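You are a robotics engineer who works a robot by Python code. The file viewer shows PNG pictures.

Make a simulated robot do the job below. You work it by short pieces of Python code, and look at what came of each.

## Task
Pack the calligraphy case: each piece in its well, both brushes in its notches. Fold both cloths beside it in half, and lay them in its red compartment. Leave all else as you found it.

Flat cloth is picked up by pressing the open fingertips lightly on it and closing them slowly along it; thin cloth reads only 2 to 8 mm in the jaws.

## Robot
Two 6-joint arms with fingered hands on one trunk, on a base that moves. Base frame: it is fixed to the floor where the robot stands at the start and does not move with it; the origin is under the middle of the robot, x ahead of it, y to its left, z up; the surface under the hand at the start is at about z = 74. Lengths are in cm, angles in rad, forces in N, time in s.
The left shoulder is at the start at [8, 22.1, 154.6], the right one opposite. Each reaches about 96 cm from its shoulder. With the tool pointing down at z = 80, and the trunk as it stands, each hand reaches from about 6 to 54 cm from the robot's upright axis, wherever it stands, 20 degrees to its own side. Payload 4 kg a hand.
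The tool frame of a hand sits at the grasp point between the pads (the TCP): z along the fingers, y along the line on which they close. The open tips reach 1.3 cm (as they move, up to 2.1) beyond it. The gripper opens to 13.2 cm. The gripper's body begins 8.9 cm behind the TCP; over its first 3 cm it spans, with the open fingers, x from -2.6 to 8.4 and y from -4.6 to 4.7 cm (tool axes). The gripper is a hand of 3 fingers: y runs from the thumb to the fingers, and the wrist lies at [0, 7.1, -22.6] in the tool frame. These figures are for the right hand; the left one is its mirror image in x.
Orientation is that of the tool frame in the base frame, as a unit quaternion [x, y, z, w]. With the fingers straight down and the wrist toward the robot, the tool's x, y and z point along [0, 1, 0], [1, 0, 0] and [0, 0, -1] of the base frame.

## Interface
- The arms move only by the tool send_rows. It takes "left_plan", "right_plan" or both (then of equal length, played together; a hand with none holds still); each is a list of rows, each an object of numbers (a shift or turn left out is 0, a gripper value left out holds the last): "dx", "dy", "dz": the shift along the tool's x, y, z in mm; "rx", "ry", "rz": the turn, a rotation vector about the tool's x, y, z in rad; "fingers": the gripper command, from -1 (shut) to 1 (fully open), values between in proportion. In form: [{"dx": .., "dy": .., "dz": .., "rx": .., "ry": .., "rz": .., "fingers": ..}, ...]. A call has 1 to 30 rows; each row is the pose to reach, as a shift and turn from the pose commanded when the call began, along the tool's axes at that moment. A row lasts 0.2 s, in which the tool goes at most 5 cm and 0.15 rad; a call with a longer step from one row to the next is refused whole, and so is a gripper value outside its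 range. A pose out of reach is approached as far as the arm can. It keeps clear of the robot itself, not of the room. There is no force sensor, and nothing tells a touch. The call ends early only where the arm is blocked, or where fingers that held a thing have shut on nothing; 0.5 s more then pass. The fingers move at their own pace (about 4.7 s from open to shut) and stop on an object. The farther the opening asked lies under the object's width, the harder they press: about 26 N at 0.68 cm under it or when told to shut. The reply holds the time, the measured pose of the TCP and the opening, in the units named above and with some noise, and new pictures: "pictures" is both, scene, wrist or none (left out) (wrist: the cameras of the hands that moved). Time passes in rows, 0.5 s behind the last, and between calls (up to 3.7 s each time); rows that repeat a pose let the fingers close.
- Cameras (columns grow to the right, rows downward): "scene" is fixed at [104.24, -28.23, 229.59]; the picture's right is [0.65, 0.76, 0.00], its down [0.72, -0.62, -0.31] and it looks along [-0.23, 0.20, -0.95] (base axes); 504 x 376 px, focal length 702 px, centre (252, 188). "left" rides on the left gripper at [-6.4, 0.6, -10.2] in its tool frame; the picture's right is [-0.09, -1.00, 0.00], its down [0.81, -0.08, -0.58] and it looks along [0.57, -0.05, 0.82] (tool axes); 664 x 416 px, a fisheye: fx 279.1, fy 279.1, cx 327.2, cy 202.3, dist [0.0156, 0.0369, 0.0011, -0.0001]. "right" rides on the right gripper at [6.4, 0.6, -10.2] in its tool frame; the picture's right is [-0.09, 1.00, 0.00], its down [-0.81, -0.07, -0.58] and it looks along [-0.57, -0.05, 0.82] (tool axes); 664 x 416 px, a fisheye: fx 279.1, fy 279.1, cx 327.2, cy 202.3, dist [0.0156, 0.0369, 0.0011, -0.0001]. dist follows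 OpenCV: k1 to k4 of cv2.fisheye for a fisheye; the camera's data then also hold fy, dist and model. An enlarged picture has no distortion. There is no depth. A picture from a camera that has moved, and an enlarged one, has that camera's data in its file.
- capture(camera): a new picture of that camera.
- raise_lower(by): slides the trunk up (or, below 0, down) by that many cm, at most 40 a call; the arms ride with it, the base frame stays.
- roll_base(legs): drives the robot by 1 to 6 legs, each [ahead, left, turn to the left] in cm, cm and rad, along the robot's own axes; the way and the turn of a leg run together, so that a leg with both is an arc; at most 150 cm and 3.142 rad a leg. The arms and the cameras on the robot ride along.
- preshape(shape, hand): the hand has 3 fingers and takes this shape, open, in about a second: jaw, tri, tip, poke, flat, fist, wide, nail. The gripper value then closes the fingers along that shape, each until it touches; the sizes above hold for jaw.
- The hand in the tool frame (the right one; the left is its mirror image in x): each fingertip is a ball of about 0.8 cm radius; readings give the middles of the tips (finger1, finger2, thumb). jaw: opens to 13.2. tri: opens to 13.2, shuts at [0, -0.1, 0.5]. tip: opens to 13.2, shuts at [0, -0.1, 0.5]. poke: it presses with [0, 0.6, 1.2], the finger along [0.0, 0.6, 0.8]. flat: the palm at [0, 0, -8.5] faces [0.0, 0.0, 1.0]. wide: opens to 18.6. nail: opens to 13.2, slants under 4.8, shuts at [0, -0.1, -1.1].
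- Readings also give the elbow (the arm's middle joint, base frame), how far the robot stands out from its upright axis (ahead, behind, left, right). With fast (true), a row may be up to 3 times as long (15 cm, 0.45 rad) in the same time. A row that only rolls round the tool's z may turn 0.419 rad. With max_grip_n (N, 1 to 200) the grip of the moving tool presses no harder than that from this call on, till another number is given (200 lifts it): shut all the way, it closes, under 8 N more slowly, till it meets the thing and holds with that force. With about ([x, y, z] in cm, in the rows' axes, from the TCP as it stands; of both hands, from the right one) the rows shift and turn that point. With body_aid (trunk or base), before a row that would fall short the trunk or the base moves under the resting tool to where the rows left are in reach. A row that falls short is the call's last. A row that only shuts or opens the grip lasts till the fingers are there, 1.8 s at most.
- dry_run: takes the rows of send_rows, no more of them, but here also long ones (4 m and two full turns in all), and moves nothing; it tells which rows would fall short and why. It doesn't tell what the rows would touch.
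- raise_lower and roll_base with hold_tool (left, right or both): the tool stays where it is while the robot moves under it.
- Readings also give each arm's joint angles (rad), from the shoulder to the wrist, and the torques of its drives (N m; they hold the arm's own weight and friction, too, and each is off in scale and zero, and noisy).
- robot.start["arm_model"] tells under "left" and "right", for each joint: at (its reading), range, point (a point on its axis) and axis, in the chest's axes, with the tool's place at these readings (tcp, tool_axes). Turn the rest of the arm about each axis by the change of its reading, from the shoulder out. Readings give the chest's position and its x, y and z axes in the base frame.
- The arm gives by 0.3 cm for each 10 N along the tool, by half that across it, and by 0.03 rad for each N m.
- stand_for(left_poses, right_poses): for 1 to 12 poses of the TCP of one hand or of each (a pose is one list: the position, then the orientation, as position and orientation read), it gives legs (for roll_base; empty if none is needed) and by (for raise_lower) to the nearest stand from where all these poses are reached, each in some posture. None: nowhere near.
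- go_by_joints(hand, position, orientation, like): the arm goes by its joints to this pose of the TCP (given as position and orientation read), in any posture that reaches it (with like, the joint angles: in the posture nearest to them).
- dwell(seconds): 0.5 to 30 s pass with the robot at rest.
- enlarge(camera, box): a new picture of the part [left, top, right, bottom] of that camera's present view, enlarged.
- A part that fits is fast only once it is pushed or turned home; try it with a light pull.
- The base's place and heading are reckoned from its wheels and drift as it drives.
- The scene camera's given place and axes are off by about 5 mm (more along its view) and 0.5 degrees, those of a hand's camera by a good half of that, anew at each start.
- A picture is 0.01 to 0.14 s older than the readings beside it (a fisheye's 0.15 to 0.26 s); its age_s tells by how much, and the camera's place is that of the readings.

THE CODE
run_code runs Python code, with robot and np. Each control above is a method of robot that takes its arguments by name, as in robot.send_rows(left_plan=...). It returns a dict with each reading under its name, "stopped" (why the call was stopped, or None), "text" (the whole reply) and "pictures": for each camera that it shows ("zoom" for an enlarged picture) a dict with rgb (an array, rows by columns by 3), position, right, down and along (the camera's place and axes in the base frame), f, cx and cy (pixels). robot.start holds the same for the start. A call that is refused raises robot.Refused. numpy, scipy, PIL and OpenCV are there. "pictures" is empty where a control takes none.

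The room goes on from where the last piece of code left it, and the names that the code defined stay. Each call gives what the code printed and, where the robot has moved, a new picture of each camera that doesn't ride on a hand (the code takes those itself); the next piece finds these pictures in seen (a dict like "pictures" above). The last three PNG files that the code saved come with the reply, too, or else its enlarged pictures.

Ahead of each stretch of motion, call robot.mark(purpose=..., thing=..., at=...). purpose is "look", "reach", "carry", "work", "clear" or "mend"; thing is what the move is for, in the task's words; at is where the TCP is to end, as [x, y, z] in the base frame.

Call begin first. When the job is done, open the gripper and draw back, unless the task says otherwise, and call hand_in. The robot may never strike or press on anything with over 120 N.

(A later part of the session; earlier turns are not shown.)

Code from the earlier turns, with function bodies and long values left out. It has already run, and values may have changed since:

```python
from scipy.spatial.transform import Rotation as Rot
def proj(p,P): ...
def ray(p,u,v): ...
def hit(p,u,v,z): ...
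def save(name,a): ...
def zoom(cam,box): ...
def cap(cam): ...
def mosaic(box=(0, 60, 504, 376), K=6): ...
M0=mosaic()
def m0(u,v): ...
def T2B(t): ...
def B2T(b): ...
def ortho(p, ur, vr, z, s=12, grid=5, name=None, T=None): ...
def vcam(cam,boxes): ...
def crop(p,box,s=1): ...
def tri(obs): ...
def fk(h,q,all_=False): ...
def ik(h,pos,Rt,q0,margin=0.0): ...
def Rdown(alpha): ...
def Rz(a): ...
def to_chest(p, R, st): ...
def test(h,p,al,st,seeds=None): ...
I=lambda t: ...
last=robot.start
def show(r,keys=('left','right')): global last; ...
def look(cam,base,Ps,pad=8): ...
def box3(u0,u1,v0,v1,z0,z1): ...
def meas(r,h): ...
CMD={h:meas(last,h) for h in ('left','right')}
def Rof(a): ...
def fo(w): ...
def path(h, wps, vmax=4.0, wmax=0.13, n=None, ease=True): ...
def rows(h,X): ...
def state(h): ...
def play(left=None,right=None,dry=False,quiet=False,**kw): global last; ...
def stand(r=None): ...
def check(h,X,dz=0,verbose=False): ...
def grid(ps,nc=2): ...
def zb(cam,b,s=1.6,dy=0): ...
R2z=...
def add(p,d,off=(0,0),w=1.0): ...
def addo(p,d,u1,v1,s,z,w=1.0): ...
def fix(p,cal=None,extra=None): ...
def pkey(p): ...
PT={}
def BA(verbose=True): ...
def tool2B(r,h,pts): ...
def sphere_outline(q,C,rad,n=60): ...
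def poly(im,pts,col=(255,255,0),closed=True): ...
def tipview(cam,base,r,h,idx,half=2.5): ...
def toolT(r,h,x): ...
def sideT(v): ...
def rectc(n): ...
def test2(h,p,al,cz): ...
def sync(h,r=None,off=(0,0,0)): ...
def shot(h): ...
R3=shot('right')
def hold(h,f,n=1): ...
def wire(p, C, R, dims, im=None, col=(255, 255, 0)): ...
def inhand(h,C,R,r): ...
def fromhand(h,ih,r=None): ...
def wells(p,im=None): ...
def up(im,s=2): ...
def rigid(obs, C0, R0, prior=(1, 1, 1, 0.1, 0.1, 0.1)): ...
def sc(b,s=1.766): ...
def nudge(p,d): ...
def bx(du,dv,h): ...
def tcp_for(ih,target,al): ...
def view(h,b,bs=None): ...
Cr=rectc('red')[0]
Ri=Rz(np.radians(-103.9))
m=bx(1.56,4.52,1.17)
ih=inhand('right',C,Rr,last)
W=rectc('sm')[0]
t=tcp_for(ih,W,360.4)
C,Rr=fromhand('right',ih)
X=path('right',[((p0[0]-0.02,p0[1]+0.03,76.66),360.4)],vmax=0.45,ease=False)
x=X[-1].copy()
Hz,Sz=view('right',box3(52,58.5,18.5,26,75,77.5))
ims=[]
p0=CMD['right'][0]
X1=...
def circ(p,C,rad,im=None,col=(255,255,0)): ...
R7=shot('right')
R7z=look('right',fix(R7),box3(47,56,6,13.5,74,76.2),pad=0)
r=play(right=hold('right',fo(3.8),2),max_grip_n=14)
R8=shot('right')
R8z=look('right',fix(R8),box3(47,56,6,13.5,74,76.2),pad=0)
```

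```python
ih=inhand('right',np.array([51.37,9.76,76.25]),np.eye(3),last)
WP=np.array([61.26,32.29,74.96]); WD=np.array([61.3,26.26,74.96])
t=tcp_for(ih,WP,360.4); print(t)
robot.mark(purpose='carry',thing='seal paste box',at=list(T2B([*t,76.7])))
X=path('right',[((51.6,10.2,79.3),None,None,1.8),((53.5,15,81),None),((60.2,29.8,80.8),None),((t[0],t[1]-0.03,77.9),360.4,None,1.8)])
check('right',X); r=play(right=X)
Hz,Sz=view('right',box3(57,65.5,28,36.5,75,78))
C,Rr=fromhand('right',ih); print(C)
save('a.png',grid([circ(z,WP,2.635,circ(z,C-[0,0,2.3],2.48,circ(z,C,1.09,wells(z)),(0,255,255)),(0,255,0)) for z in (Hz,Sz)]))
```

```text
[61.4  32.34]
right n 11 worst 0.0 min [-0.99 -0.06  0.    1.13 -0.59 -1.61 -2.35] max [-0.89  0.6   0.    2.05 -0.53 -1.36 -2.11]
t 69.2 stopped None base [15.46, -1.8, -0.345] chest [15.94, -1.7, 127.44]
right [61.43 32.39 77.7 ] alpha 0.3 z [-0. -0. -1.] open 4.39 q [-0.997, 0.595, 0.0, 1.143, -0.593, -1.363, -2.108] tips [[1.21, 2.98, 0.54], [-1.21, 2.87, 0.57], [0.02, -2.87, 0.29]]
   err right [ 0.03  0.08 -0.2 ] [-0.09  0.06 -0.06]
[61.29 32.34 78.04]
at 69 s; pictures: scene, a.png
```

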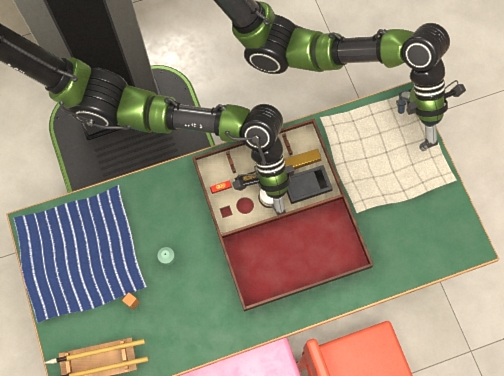

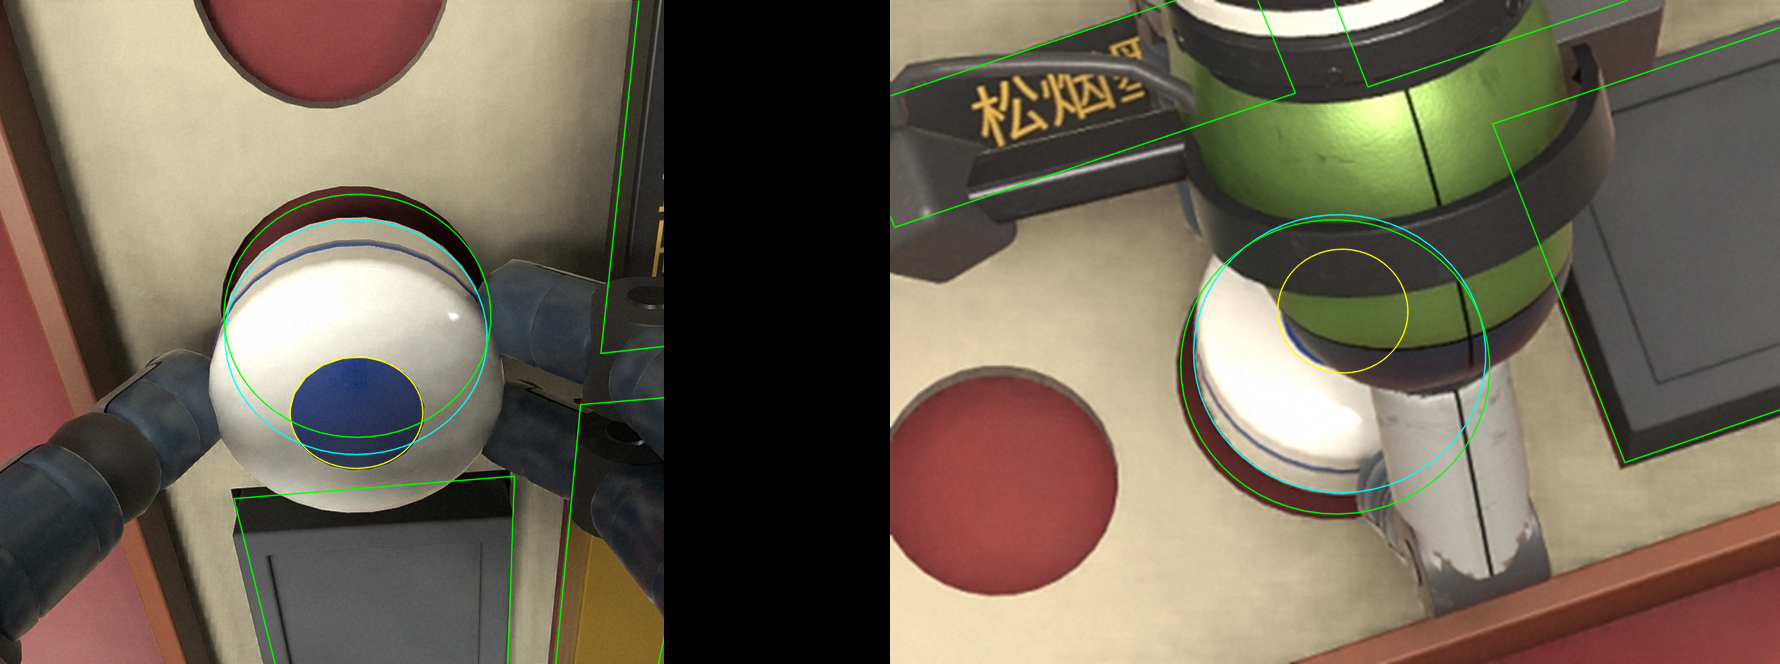

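```python
p0=CMD['right'][0]
X=path('right',[((p0[0]+0.01,p0[1]-0.12,77.45),None),((p0[0]+0.01,p0[1]-0.12,76.88),None)],vmax=0.4,ease=False)
x=X[-1].copy(); x[6]=fo(5.2)
r=play(right=X+[X[-1],x,x]); print(r['right_joint torques'])
Hz,Sz=view('right',box3(57,65.5,28,36.5,75,78))
save('a.png',grid([Hz,Sz]))
```

```text
t 71.2 stopped None base [15.46, -1.8, -0.345] chest [15.93, -1.72, 127.44]
right [61.44 32.2  76.69] alpha 0.3 z [ 0.  0. -1.] open 5.24 q [-0.995, 0.586, 0.0, 1.126, -0.597, -1.34, -2.096] tips [[1.19, 3.36, 0.43], [-1.13, 3.3, 0.51], [-0.04, -3.48, 0.43]]
   err right [ 0.03  0.01 -0.19] [ 0.    0.   -0.06]
[-0.67, 17.75, -0.39, 7.0, -0.39, 0.32, 0.21]
at 71 s; pictures: scene, a.png
```

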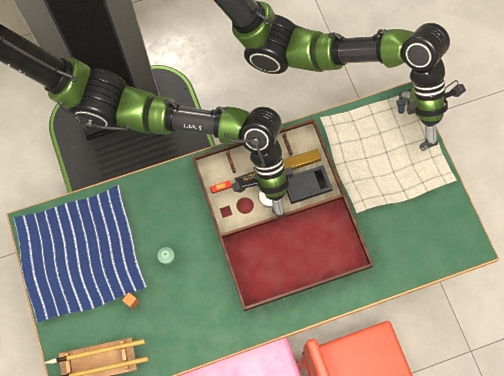

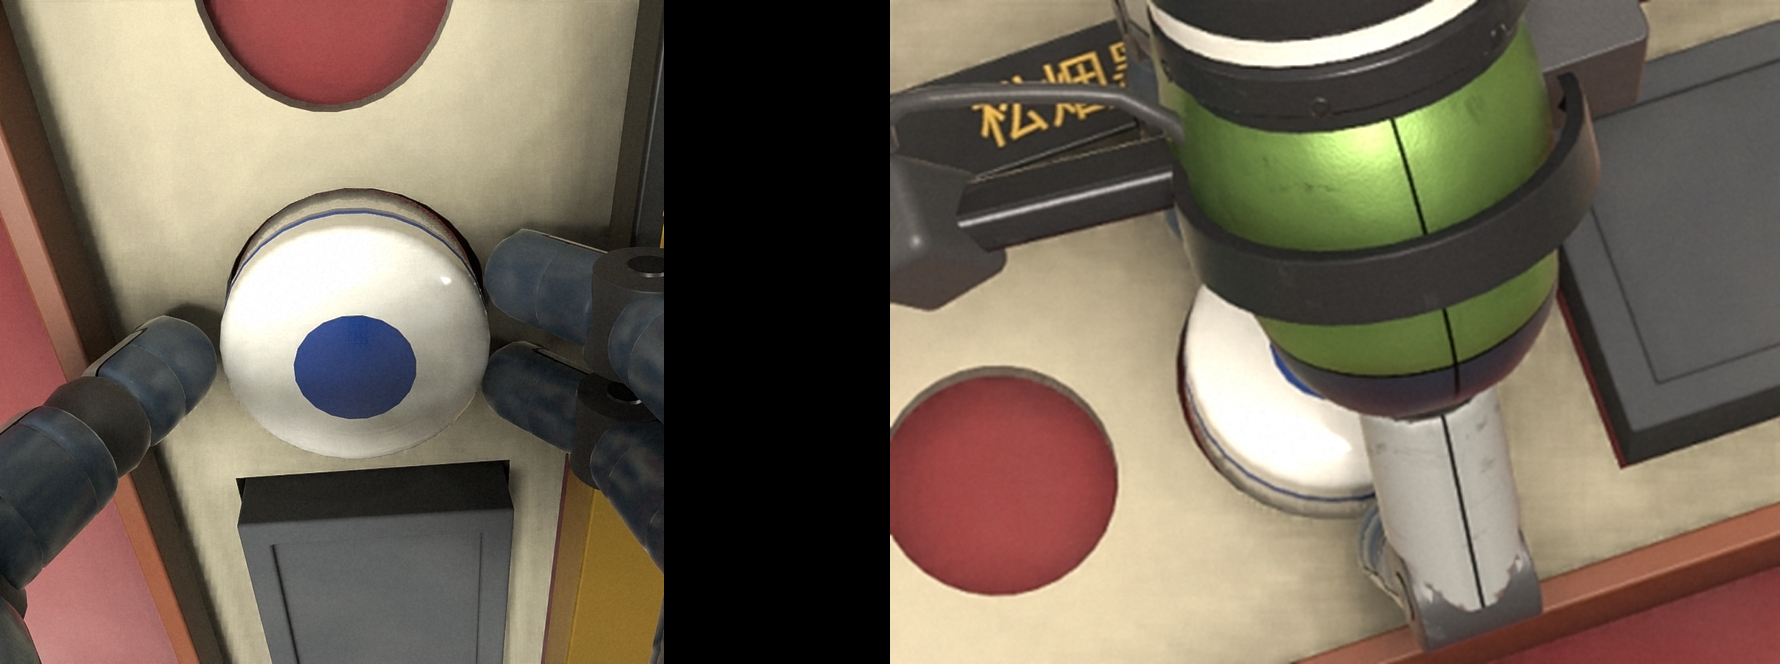

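```python
p0=CMD['right'][0]
robot.mark(purpose='reach',thing='water dropper',at=list(T2B([67.03,5.58,76.05])))
X1=path('right',[((p0[0],p0[1],79.2),None,None,2.0),((62.5,27,81.2),None,fo(5.4)),((66.6,8,81.3),None),((67.03,5.58,79.3),360.4),((67.03,5.58,76.22),360.4,None,2.6)])
check('right',X1)
r=play(right=X1); print(r['right_joint torques'])
R7=shot('right'); R7z=look('right',fix(R7),box3(63,71,2.5,8.5,74,77),pad=0)
r=play(right=hold('right',fo(2.5),2),max_grip_n=12); print(r['right_joint torques'])
R8=shot('right'); R8z=look('right',fix(R8),box3(63,71,2.5,8.5,74,77),pad=0)
save('a.png',grid([circ(z,(66.85,5.58,73.9),1.87,circ(z,(66.85,5.58,77.05),0.91),(0,255,255)) for z in (R7z,R8z)]))
```

```text
right n 13 worst 0.0 min [-0.99  0.16  0.    1.13 -0.59 -1.47 -2.62] max [-0.54  0.6   0.    1.82 -0.35 -1.31 -2.11]
t 74.4 stopped None base [15.46, -1.8, -0.345] chest [15.89, -1.81, 127.44]
right [67.06  5.59 76.06] alpha 0.3 z [-0. -0. -1.] open 5.37 q [-0.545, 0.15, 0.0, 1.761, -0.365, -1.311, -2.588] tips [[1.19, 3.36, 0.43], [-1.22, 3.4, 0.48], [0.05, -3.6, 0.43]]
   err right [ 0.03  0.01 -0.16] [-0.03  0.16 -0.06]
[0.49, 9.79, -0.73, 6.6, -0.2, 0.61, 0.22]
t 75.5 stopped None base [15.46, -1.8, -0.345] chest [15.89, -1.81, 127.44]
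right [67.06  5.58 76.05] alpha 0.3 z [-0. -0. -1.] open 3.2 q [-0.545, 0.15, 0.0, 1.761, -0.365, -1.311, -2.588] tips [[1.24, 2.26, 0.46], [-1.18, 2.43, 0.56], [0.08, -2.28, 0.4]]
   err right [ 0.03  0.   -0.17] [-0.03  0.16 -0.06]
[-0.18, 10.39, -0.74, 7.53, -0.3, 0.48, 0.21]
at 76 s; pictures: scene, a.png
```

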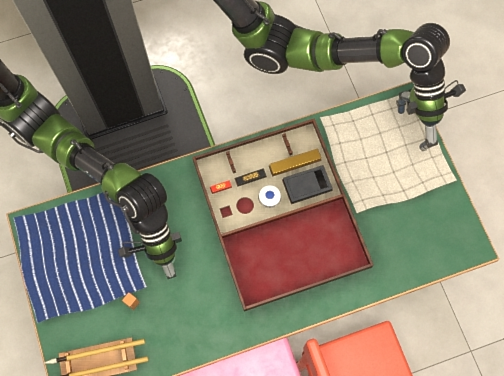

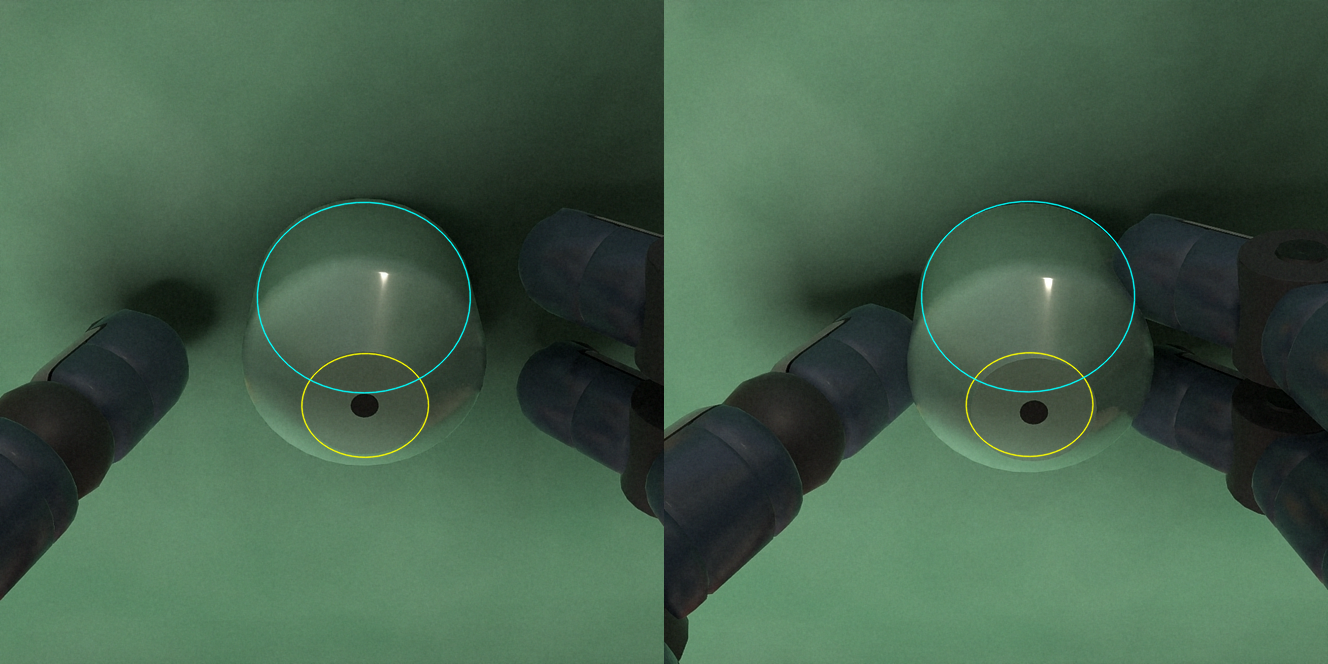

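```python
ih=inhand('right',np.array([66.86,5.58,74.03]),np.eye(3),last)
WD=np.array([61.33,26.2,74.96]); t=tcp_for(ih,WD,360.4); print(t)
robot.mark(purpose='carry',thing='water dropper',at=list(T2B([*t,76.7])))
X=path('right',[((66.9,6,79.3),None,None,1.8),((65.5,11,81),None),((62,24,80.8),None),((t[0]-0.02,t[1]-0.05,78.0),360.4,None,1.8)])
check('right',X); r=play(right=X)
Hz,Sz=view('right',box3(58,64.5,23,29.5,75,78))
C,Rr=fromhand('right',ih); print(C)
save('a.png',grid([circ(z,WD,2.035,circ(z,C,1.87,circ(z,C+[-.07,0,3.15],.91,wells(z)),(0,255,255)),(0,255,0)) for z in (Hz,Sz)]))
```

```text
[61.53 26.2 ]
right n 10 worst 0.0 min [-0.93  0.16  0.    1.39 -0.56 -1.48 -2.61] max [-0.54  0.45  0.    1.81 -0.36 -1.33 -2.22]
t 78.0 stopped None base [15.46, -1.8, -0.345] chest [15.92, -1.73, 127.44]
right [61.51 26.19 77.81] alpha 0.3 z [ 0.  0. -1.] open 3.2 q [-0.935, 0.44, 0.0, 1.4, -0.562, -1.415, -2.217] tips [[1.24, 2.26, 0.46], [-1.18, 2.43, 0.56], [0.08, -2.28, 0.4]]
   err right [ 0.01  0.03 -0.19] [ 0.    0.   -0.06]
[61.32 26.18 75.79]
at 78 s; pictures: scene, a.png
```

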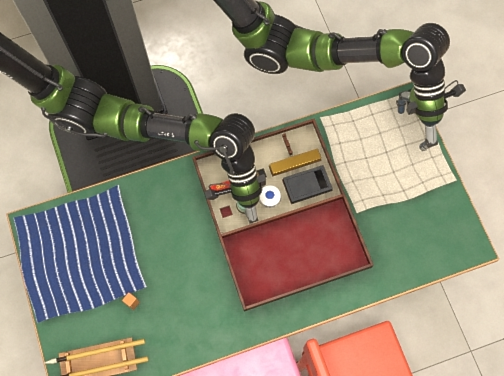

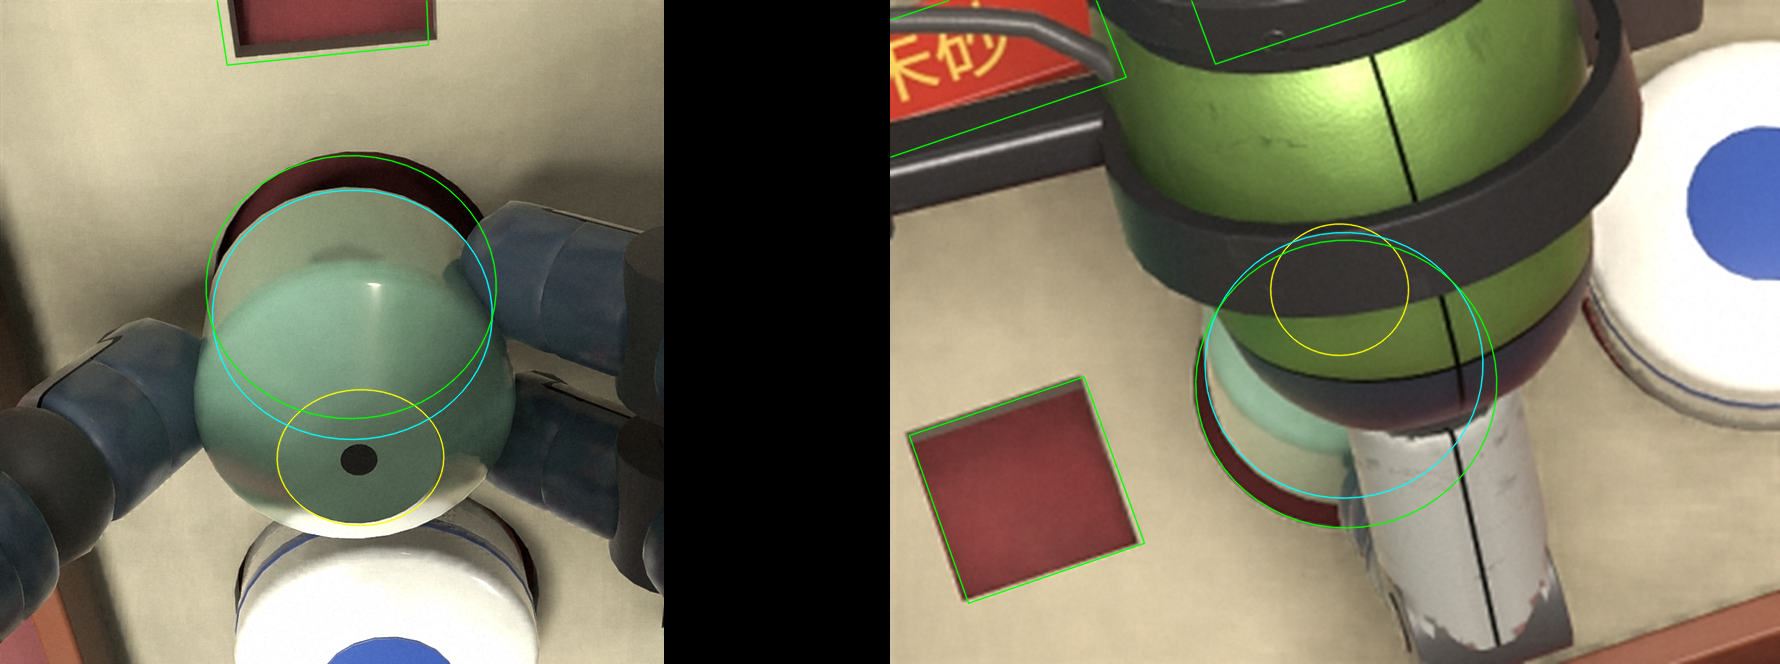

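```python
p0=CMD['right'][0]
X=path('right',[((p0[0]-0.09,p0[1]-0.01,77.5),None),((p0[0]-0.09,p0[1]-0.01,76.86),None)],vmax=0.4,ease=False)
x=X[-1].copy(); x[6]=fo(4.1)
r=play(right=X+[X[-1],x,x]); print(r['right_joint torques'])
Hz,Sz=view('right',box3(58,64.5,23,29.5,75,78))
save('a.png',grid([wells(Hz),wells(Sz)]))
P=np.array([PT['se'+k] for k in 'FLNR']); print(P,P.mean(0))
for i in range(4):
    d=P[(i+1)%4]-P[i]; print(np.linalg.norm(d),np.degrees(np.arctan2(d[1],d[0])))
```

```text
t 79.8 stopped None base [15.46, -1.8, -0.345] chest [15.91, -1.74, 127.44]
right [61.46 26.13 76.67] alpha 0.3 z [ 0.  0. -1.] open 4.08 q [-0.935, 0.431, 0.0, 1.377, -0.564, -1.389, -2.199] tips [[1.19, 2.86, 0.49], [-1.18, 2.76, 0.45], [-0.01, -2.92, 0.47]]
   err right [ 0.04 -0.01 -0.19] [ 0.    0.   -0.06]
[-0.53, 15.48, -0.58, 7.05, -0.37, 0.33, 0.18]
[[75.79 -4.86 78.71]
 [74.55 -3.09 78.73]
 [72.76 -4.28 78.62]
 [73.99 -6.05 78.7 ]] [74.27 -4.57 78.69]
2.162775789019679 124.96433795551795
2.1577963158495446 -146.24437004265727
2.154826114476626 -55.09935767867256
2.1576559253002454 33.5124357814789
at 80 s; pictures: scene, a.png
```

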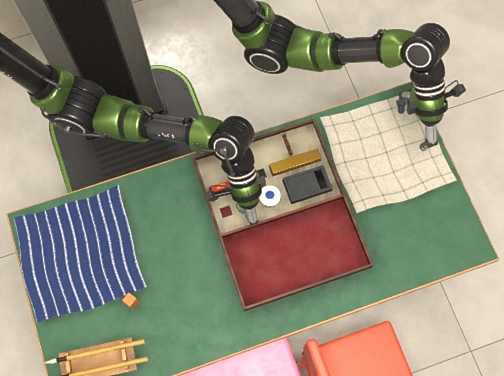

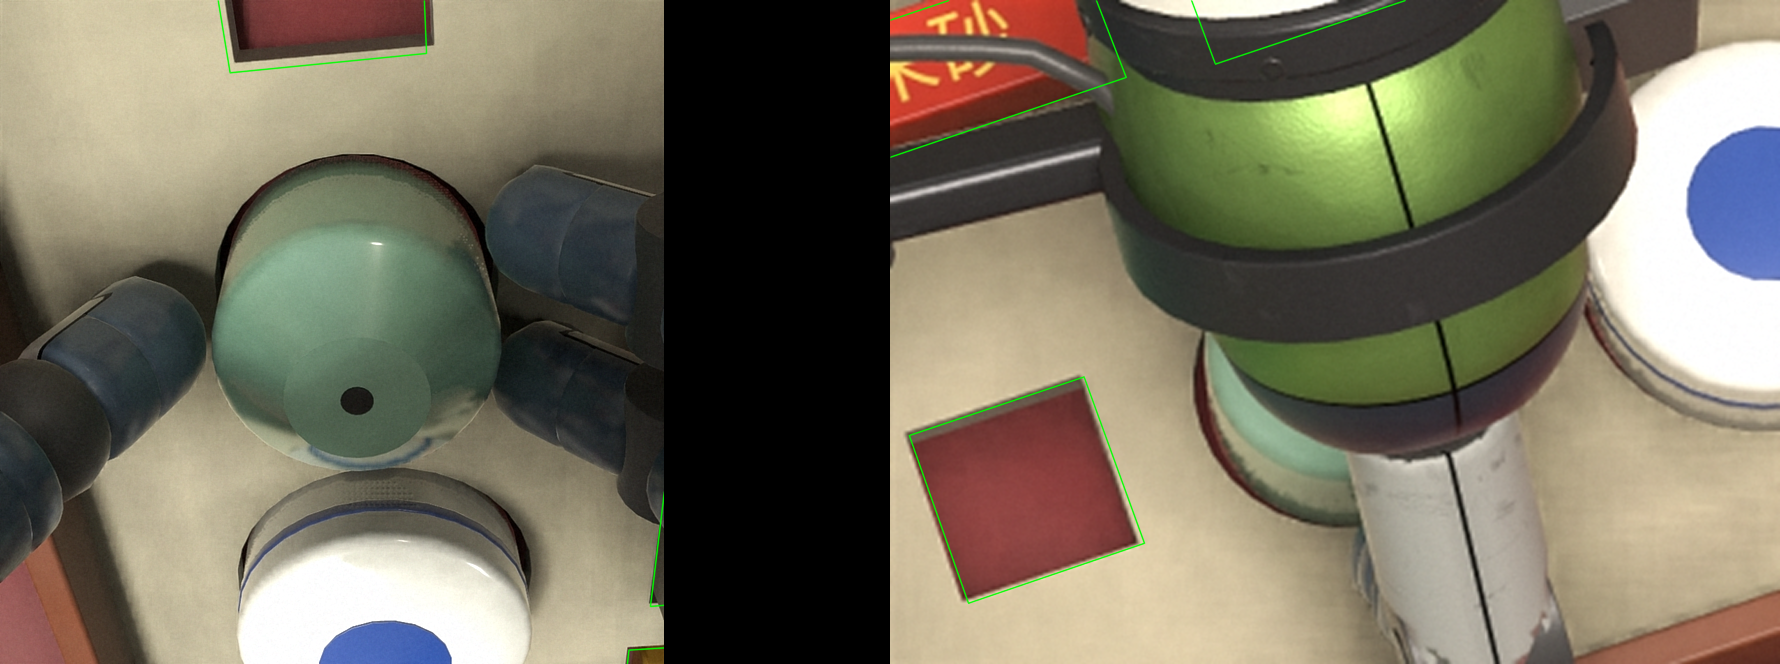

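```python
p0=CMD['right'][0]; Cs=P.mean(0)
robot.mark(purpose='reach',thing='seal',at=list(T2B([Cs[0],Cs[1],77.8])))
X1=path('right',[((p0[0],p0[1],79.6),None,None,2.0),((63,22,82),353),((73,-2,83),309),((Cs[0],Cs[1],81),304.4),((Cs[0],Cs[1],77.95),304.4,None,2.6)])
check('right',X1)
r=play(right=X1); print(r['right_joint torques'])
R7=shot('right'); R7z=look('right',fix(R7),box3(71,77.5,-8,-1,74,78.7),pad=0)
Ri=Rz(np.radians(-55.6))
save('a.png',grid([wire(R7z,Cs,Ri,(2.17,2.17,4.8))],1))
```

```text
right n 15 worst 0.0 min [-0.93  0.35  0.    1.38 -0.69 -1.77 -2.25] max [-0.36  0.45  0.    1.68 -0.56 -1.4  -1.93]
t 83.3 stopped None base [15.46, -1.8, -0.345] chest [15.92, -1.84, 127.44]
right [74.27 -4.54 77.82] alpha -55.6 z [-0.  0. -1.] open 4.18 q [-0.361, 0.346, 0.0, 1.541, -0.682, -1.681, -1.93] tips [[1.19, 2.86, 0.49], [-1.18, 2.76, 0.45], [-0.01, -2.92, 0.47]]
   err right [-0.    0.03 -0.13] [ 0.1   0.05 -0.01]
[-0.84, 13.41, -0.88, 6.89, -0.49, 0.32, 0.22]
at 83 s; pictures: scene, a.png
```

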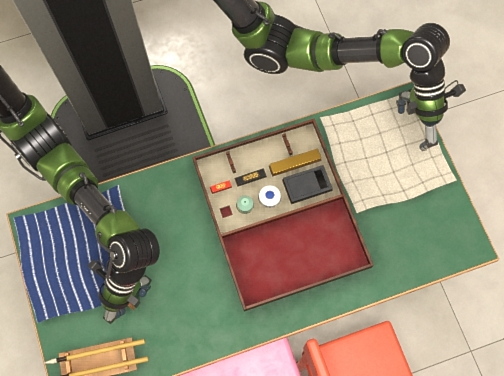

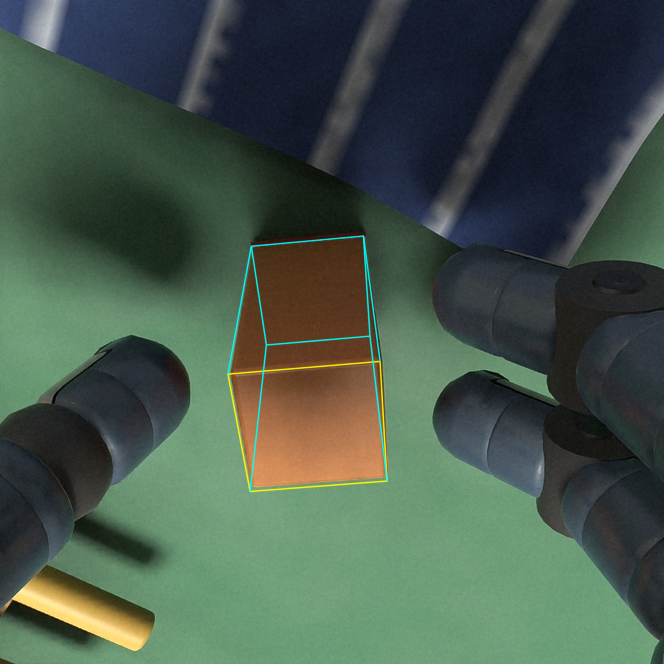

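```python
r=play(right=hold('right',fo(1.2),2),max_grip_n=11)
R8=shot('right'); R8z=look('right',fix(R8),box3(71,77.5,-8,-1,74,78.7),pad=0)
save('a.png',grid([wire(R8z,Cs,Ri,(2.17,2.17,4.8)),R8z],2))
```

```text
t 84.6 stopped None base [15.46, -1.8, -0.345] chest [15.92, -1.84, 127.44]
right [74.26 -4.53 77.8 ] alpha -55.6 z [-0.  0. -1.] open 2.11 q [-0.361, 0.346, 0.0, 1.543, -0.682, -1.681, -1.93] tips [[1.17, 1.72, 0.53], [-1.21, 1.67, 0.47], [-0.01, -1.8, 0.29]]
   err right [-0.02  0.04 -0.15] [ 0.1   0.05 -0.01]
at 85 s; pictures: scene, a.png
```

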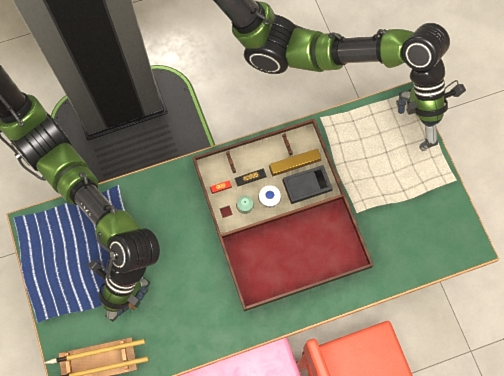

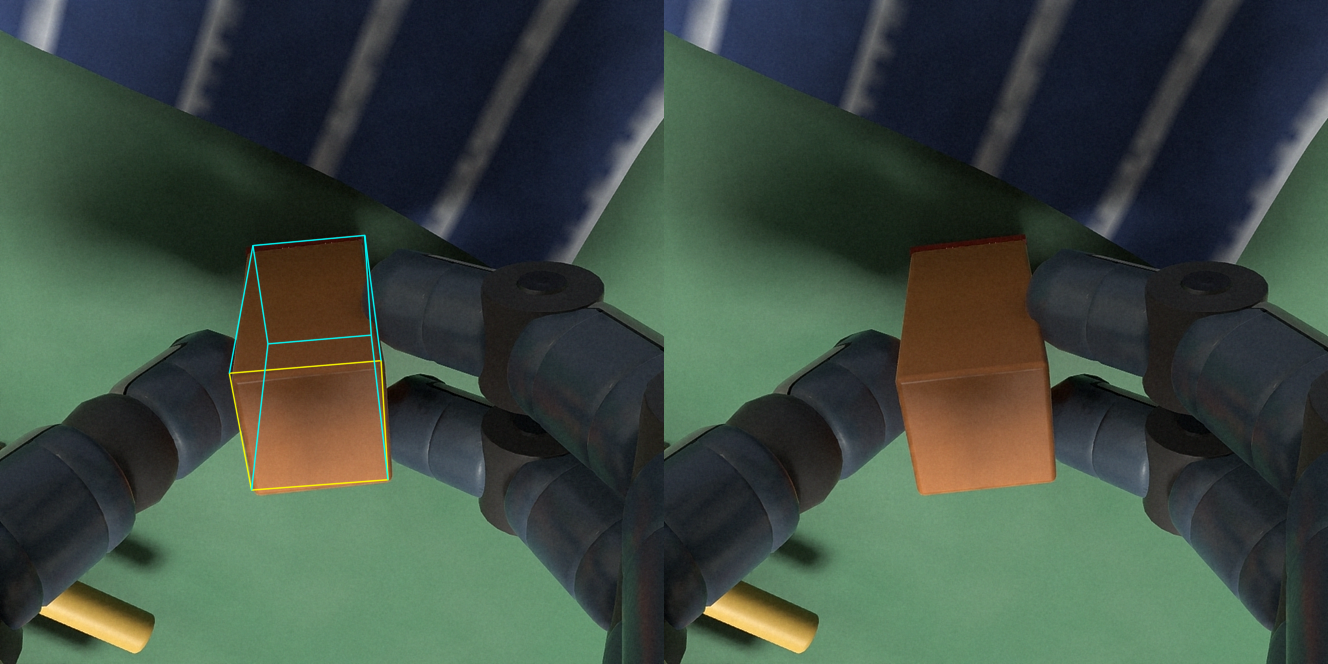

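```python
m=bx(2.16,2.16,4.8)
C,Rr=rigid([(R8z,m[k],(px[0]-664,px[1])) for k,px in dict(FR=(895,379),NR=(1047,363),NL=(1056,484),FL=(919,496),FRb=(911,247),NRb=(1025,236)).items()],Cs+[0,0,.1],Ri,prior=(.1,.1,.1,.02,.02,.02))
ih=inhand('right',C,Rr,last); ihb=inhand('right',C+Rr@[0,0,-4.8],Rr,last); print(ih[0],ihb[0])
W=rectc('sq')[0]+[-0.06,-0.09,0]; t=tcp_for(ihb,W,360.4); print(W,t)
robot.mark(purpose='carry',thing='seal',at=list(T2B([*t,78.3])))
X=path('right',[((74.1,-4.2,80.8),305.5,None,1.8),((71.5,2,82.6),318),((62.3,19.3,82.6),356),((t[0]-0.02,t[1]-0.02,79.6),360.0,None,1.8)])
check('right',X); r=play(right=X)
Hz,Sz=view('right',box3(58.5,64,19,24.5,75,80))
C,Rr=fromhand('right',ih); print(C,np.degrees(Rot.from_matrix(Rr).as_rotvec()),fromhand('right',ihb)[0])
save('a.png',grid([wire(Hz,C,Rr,(2.16,2.16,4.8),wells(Hz)),wire(Sz,C,Rr,(2.16,2.16,4.8),wells(Sz))]))
```

```text
C [74.22 -4.54 78.86] rot deg [ -0.89  -1.11 -55.08] res [-0.3  0.2  0.9  0.5 -0.3 -1.3 -0.8  0.1  1.1  0.7 -0.5 -0.5]
[ 0.04  0.01 -1.06] [ 0.06 -0.11  3.73]
[61.27 21.55 74.95] [61.17 21.61]
right n 13 worst 0.0 min [-0.88  0.34  0.    1.54 -0.69 -1.74 -2.33] max [-0.36  0.37  0.    1.7  -0.54 -1.48 -1.94]
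t 87.7 stopped None base [15.46, -1.8, -0.345] chest [15.9, -1.76, 127.44]
right [61.15 21.58 79.4 ] alpha -0.2 z [ 0.  0. -1.] open 2.11 q [-0.888, 0.342, 0.0, 1.593, -0.539, -1.48, -2.299] tips [[1.17, 1.72, 0.53], [-1.21, 1.67, 0.47], [-0.01, -1.8, 0.29]]
   err right [ 0.   -0.01 -0.2 ] [ 0.    0.   -0.23]
[61.13 21.54 80.46] [-0.27 -1.45  0.29] [61.25 21.52 75.67]
at 88 s; pictures: scene, a.png
```

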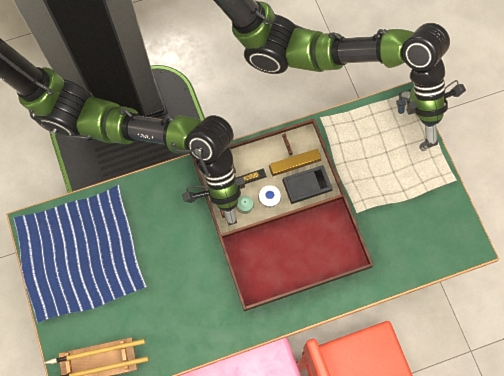

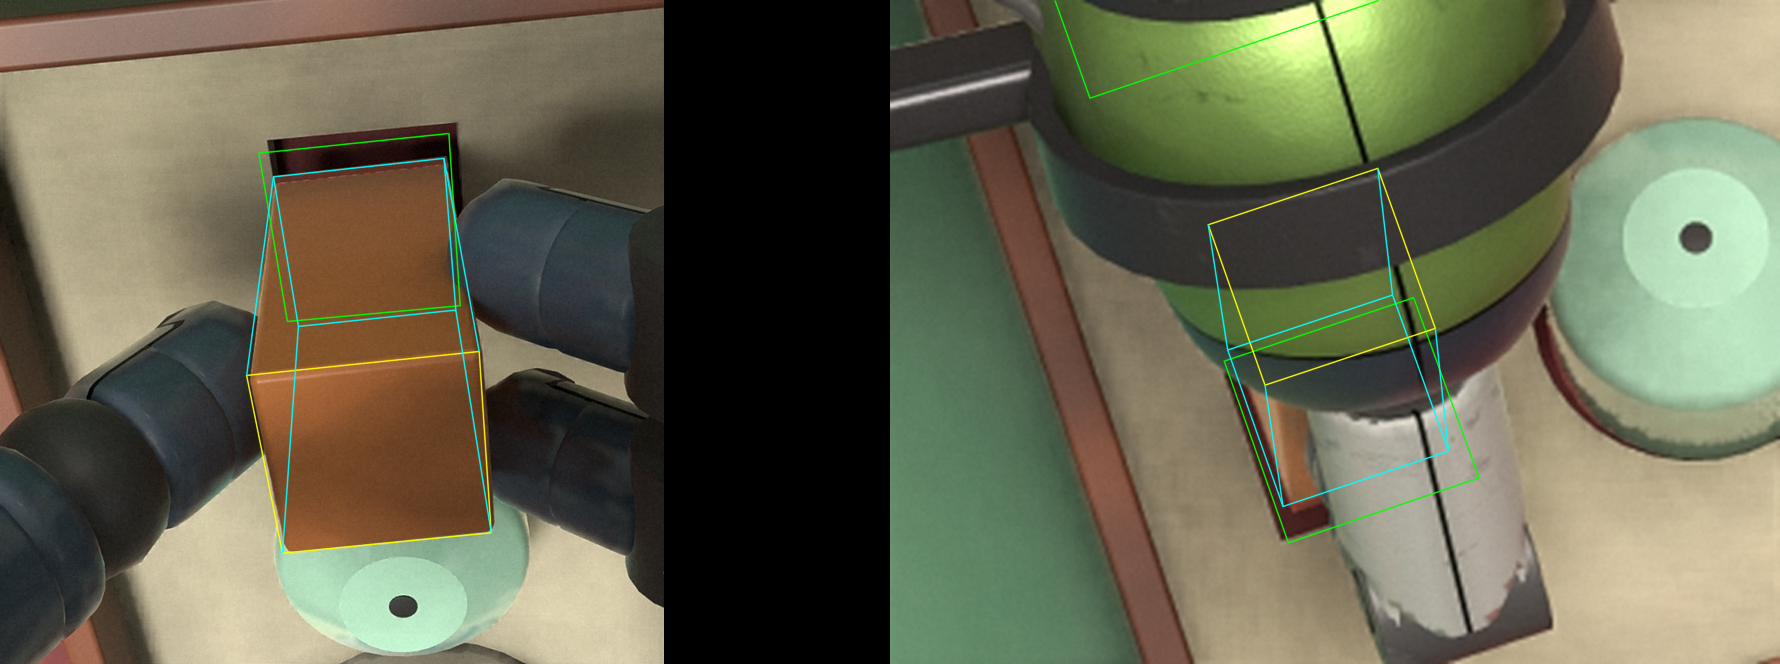

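```python
p0=CMD['right'][0]
X=path('right',[((p0[0]-0.05,p0[1]-0.04,79.1),360.1),((p0[0]-0.05,p0[1]-0.04,78.47),None)],vmax=0.4,ease=False)
x=X[-1].copy(); x[6]=fo(3.3)
r=play(right=X+[X[-1],x,x]); print(r['right_joint torques'])
Hz,Sz=view('right',box3(58.5,64,19,24.5,75,80))
save('a.png',grid([Hz,Sz]))
ims=[ortho(fix(p),(78,90),(-28,-2),75.8,s=45,grid=1) for p in (M0,R2z[2],R2z[4])]
save('b.png',grid(ims,1))
```

```text
t 89.8 stopped None base [15.46, -1.8, -0.345] chest [15.9, -1.76, 127.44]
right [61.11 21.57 78.31] alpha -0.2 z [ 0.  0. -1.] open 3.4 q [-0.888, 0.335, 0.0, 1.573, -0.541, -1.454, -2.283] tips [[1.18, 2.47, 0.56], [-1.19, 2.4, 0.49], [0.0, -2.5, 0.33]]
   err right [ 0.01  0.02 -0.16] [ 0.    0.   -0.33]
[-0.35, 13.83, -0.71, 7.11, -0.38, 0.38, 0.21]
at 90 s; pictures: scene, a.png, b.png
```

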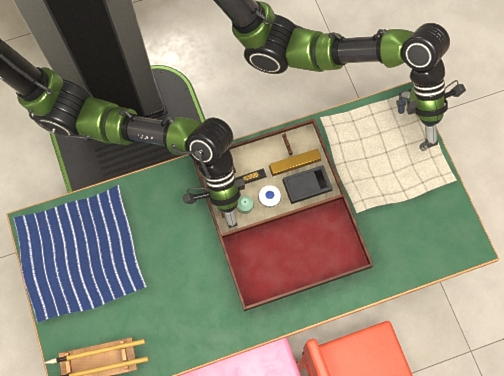

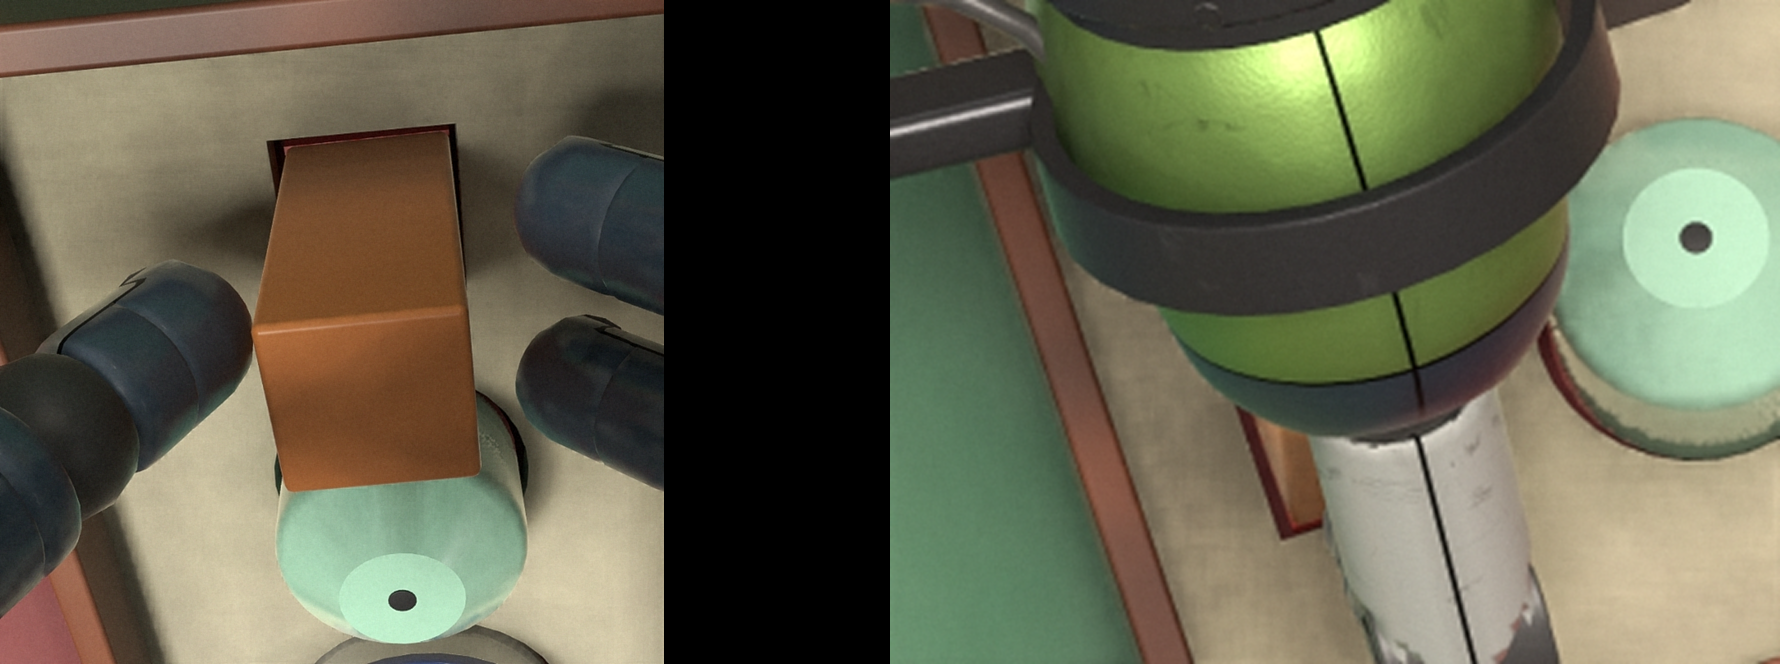

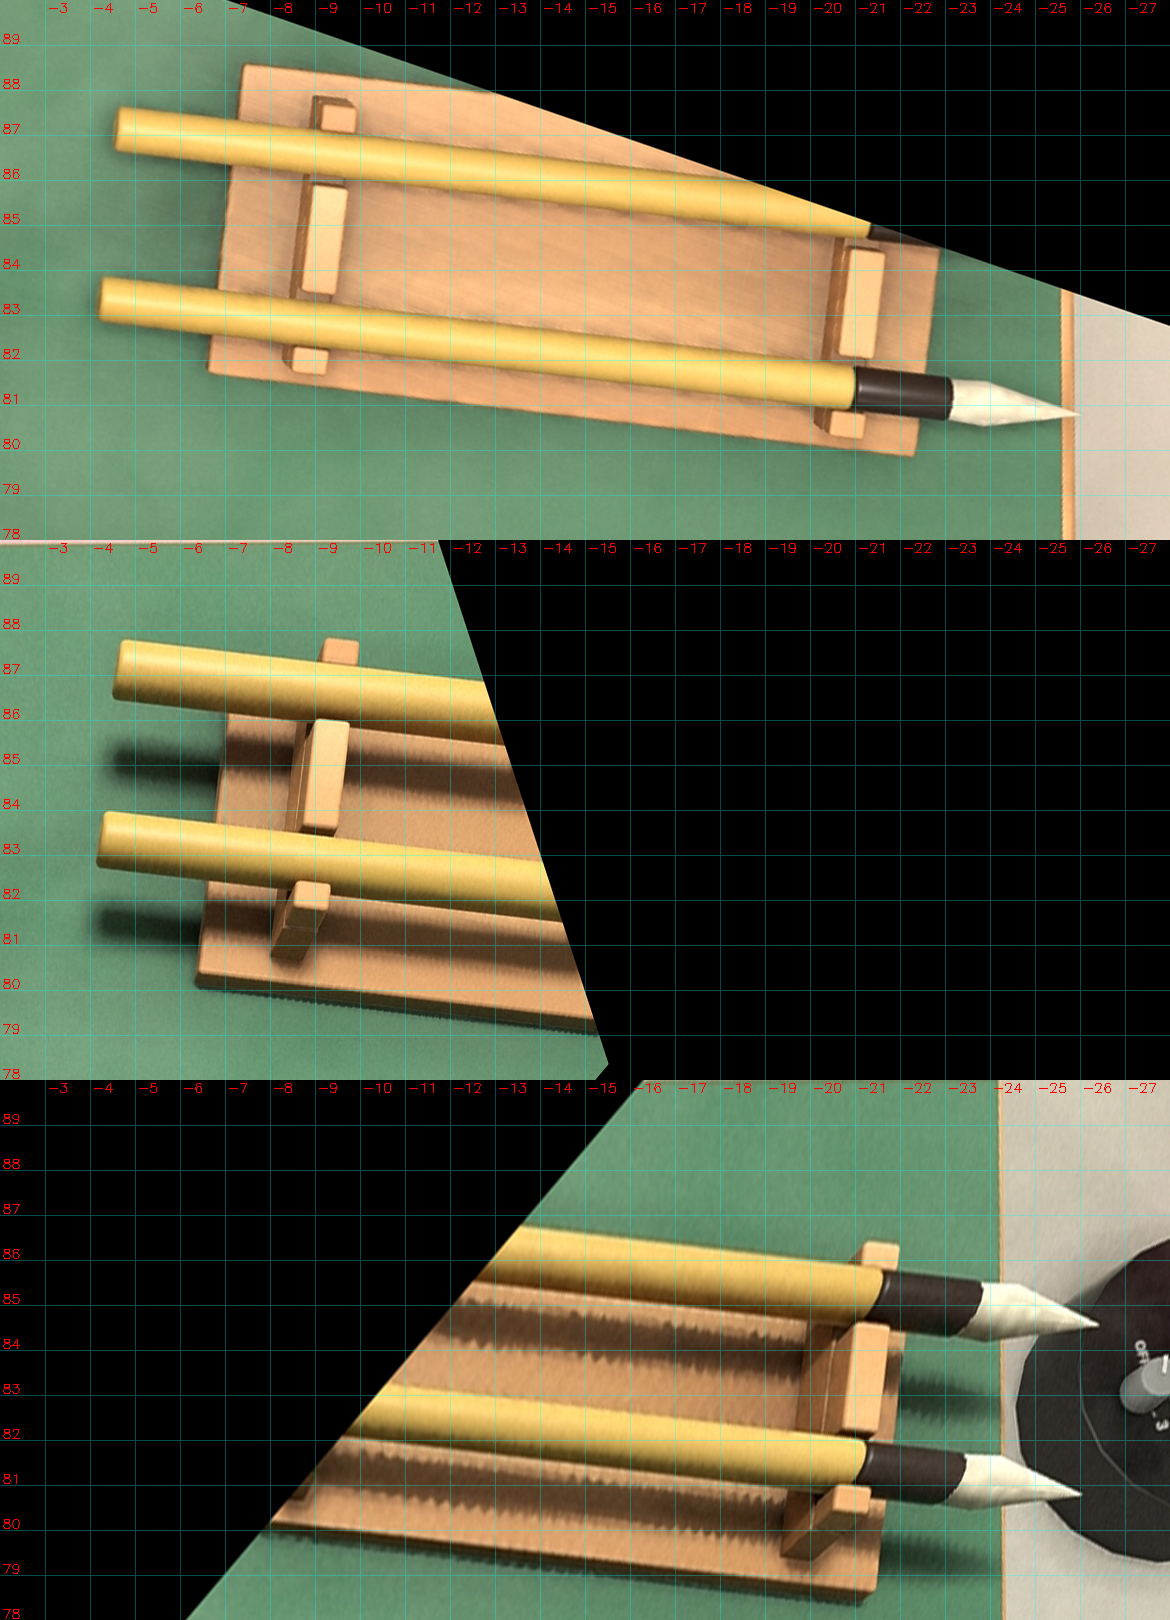

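```python
p0=CMD['right'][0]
B1=np.array([82.19,-14.18]); B2=np.array([85.97,-14.53])
robot.mark(purpose='reach',thing='first brush',at=list(T2B([*B1,76.4])))
X1=path('right',[((p0[0],p0[1],81.7),None,None,2.0),((63.5,17.5,83.3),358.5,fo(3.0)),((80.5,-11.5,81.5),353.6,fo(2.0)),((B1[0]-0.05,B1[1],79.3),353.3,fo(2.0)),((B1[0]-0.05,B1[1],76.55),353.3,None,2.6)])
check('right',X1)
r=play(right=X1); print(r['right_joint torques'])
def rod(p,A_,B_,rad=0.475,im=None,col=(255,0,255)):
    q=fix(p); im=p['rgb'].copy() if im is None else im; a=T2B(np.array(A_,float)); b=T2B(np.array(B_,float)); d=(b-a)/np.linalg.norm(b-a)
    w=a-q['position']; w=w-d*(w@d); L=np.linalg.norm(w); w/=L; n=np.cross(d,w); ts=np.linspace(0,1,40)[:,None]
    for s in (1,-1):
        P_=a+(b-a)*ts+s*n*rad*np.sqrt(1-(rad/L)**2)-w*rad**2/L
        ok=((P_-q['position'])@q['along'])>2
        poly(im,proj(q,P_[ok]),col,False)
    return im
R7=shot('right'); R7z=look('right',fix(R7),box3(77,88,-21,-7,74,77),pad=0)
save('a.png',grid([rod(R7z,(83.35,-4.25,75.8),(80.8,-26,75.8)),R7['rgb']],2))
```

```text
right n 17 worst 0.0 min [-0.88  0.29  0.    1.44 -0.53 -1.55 -2.94] max [-0.06  0.4   0.    1.77 -0.14 -1.14 -2.3 ]
t 93.7 stopped None base [15.46, -1.8, -0.345] chest [15.92, -1.89, 127.44]
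right [ 82.11 -14.19  76.48] alpha -6.8 z [-0. -0. -1.] open 1.94 q [-0.058, 0.374, 0.0, 1.463, -0.145, -1.148, -2.925] tips [[1.24, 1.78, 0.5], [-1.27, 1.8, 0.51], [0.01, -1.86, 0.33]]
   err right [-0.03 -0.01 -0.07] [-0.09  0.07 -0.07]
[-0.49, 14.31, -0.53, 7.46, -0.19, 0.66, 0.24]
at 94 s; pictures: scene, a.png
```

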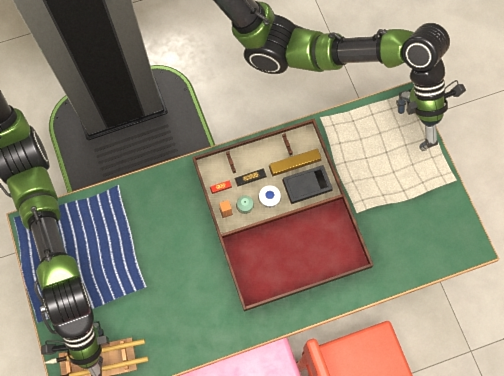

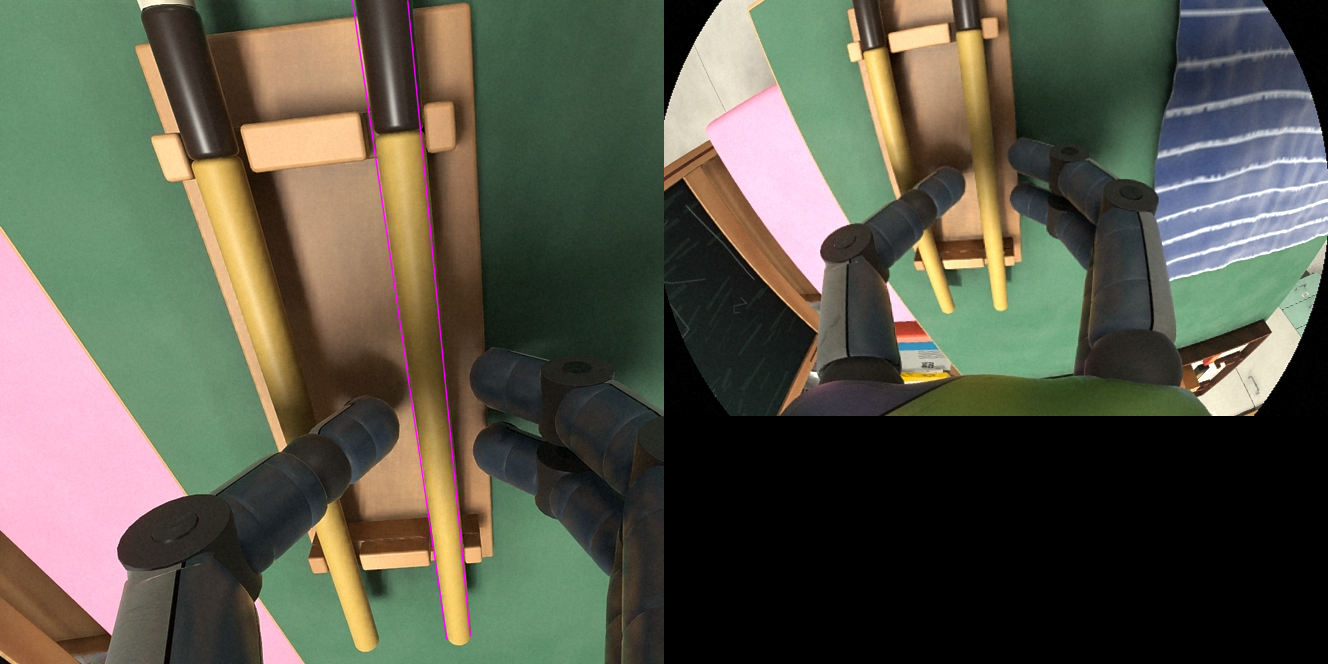

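```python
x=state('right'); x[0]+=0.1; x[2]-=0.12; x[6]=-1
r=play(right=[x,x,x,x],max_grip_n=9)
R8=shot('right'); R8z=look('right',fix(R8),box3(77,88,-21,-7,74,77),pad=0)
save('a.png',grid([rod(R8z,(83.39,-4.25,75.8),(80.84,-26,75.8))],1))
```

```text
t 95.0 stopped None base [15.46, -1.8, -0.345] chest [15.93, -1.89, 127.43]
right [ 82.2  -14.21  76.32] alpha -6.6 z [ 0. -0. -1.] open 0.71 q [-0.058, 0.375, 0.0, 1.456, -0.145, -1.143, -2.925] tips [[1.16, 1.13, 0.46], [-1.25, 0.97, 0.49], [-0.01, -1.18, 0.25]]
   err right [-0.04 -0.03 -0.11] [-0.16 -0.02  0.08]
at 95 s; pictures: scene, a.png
```

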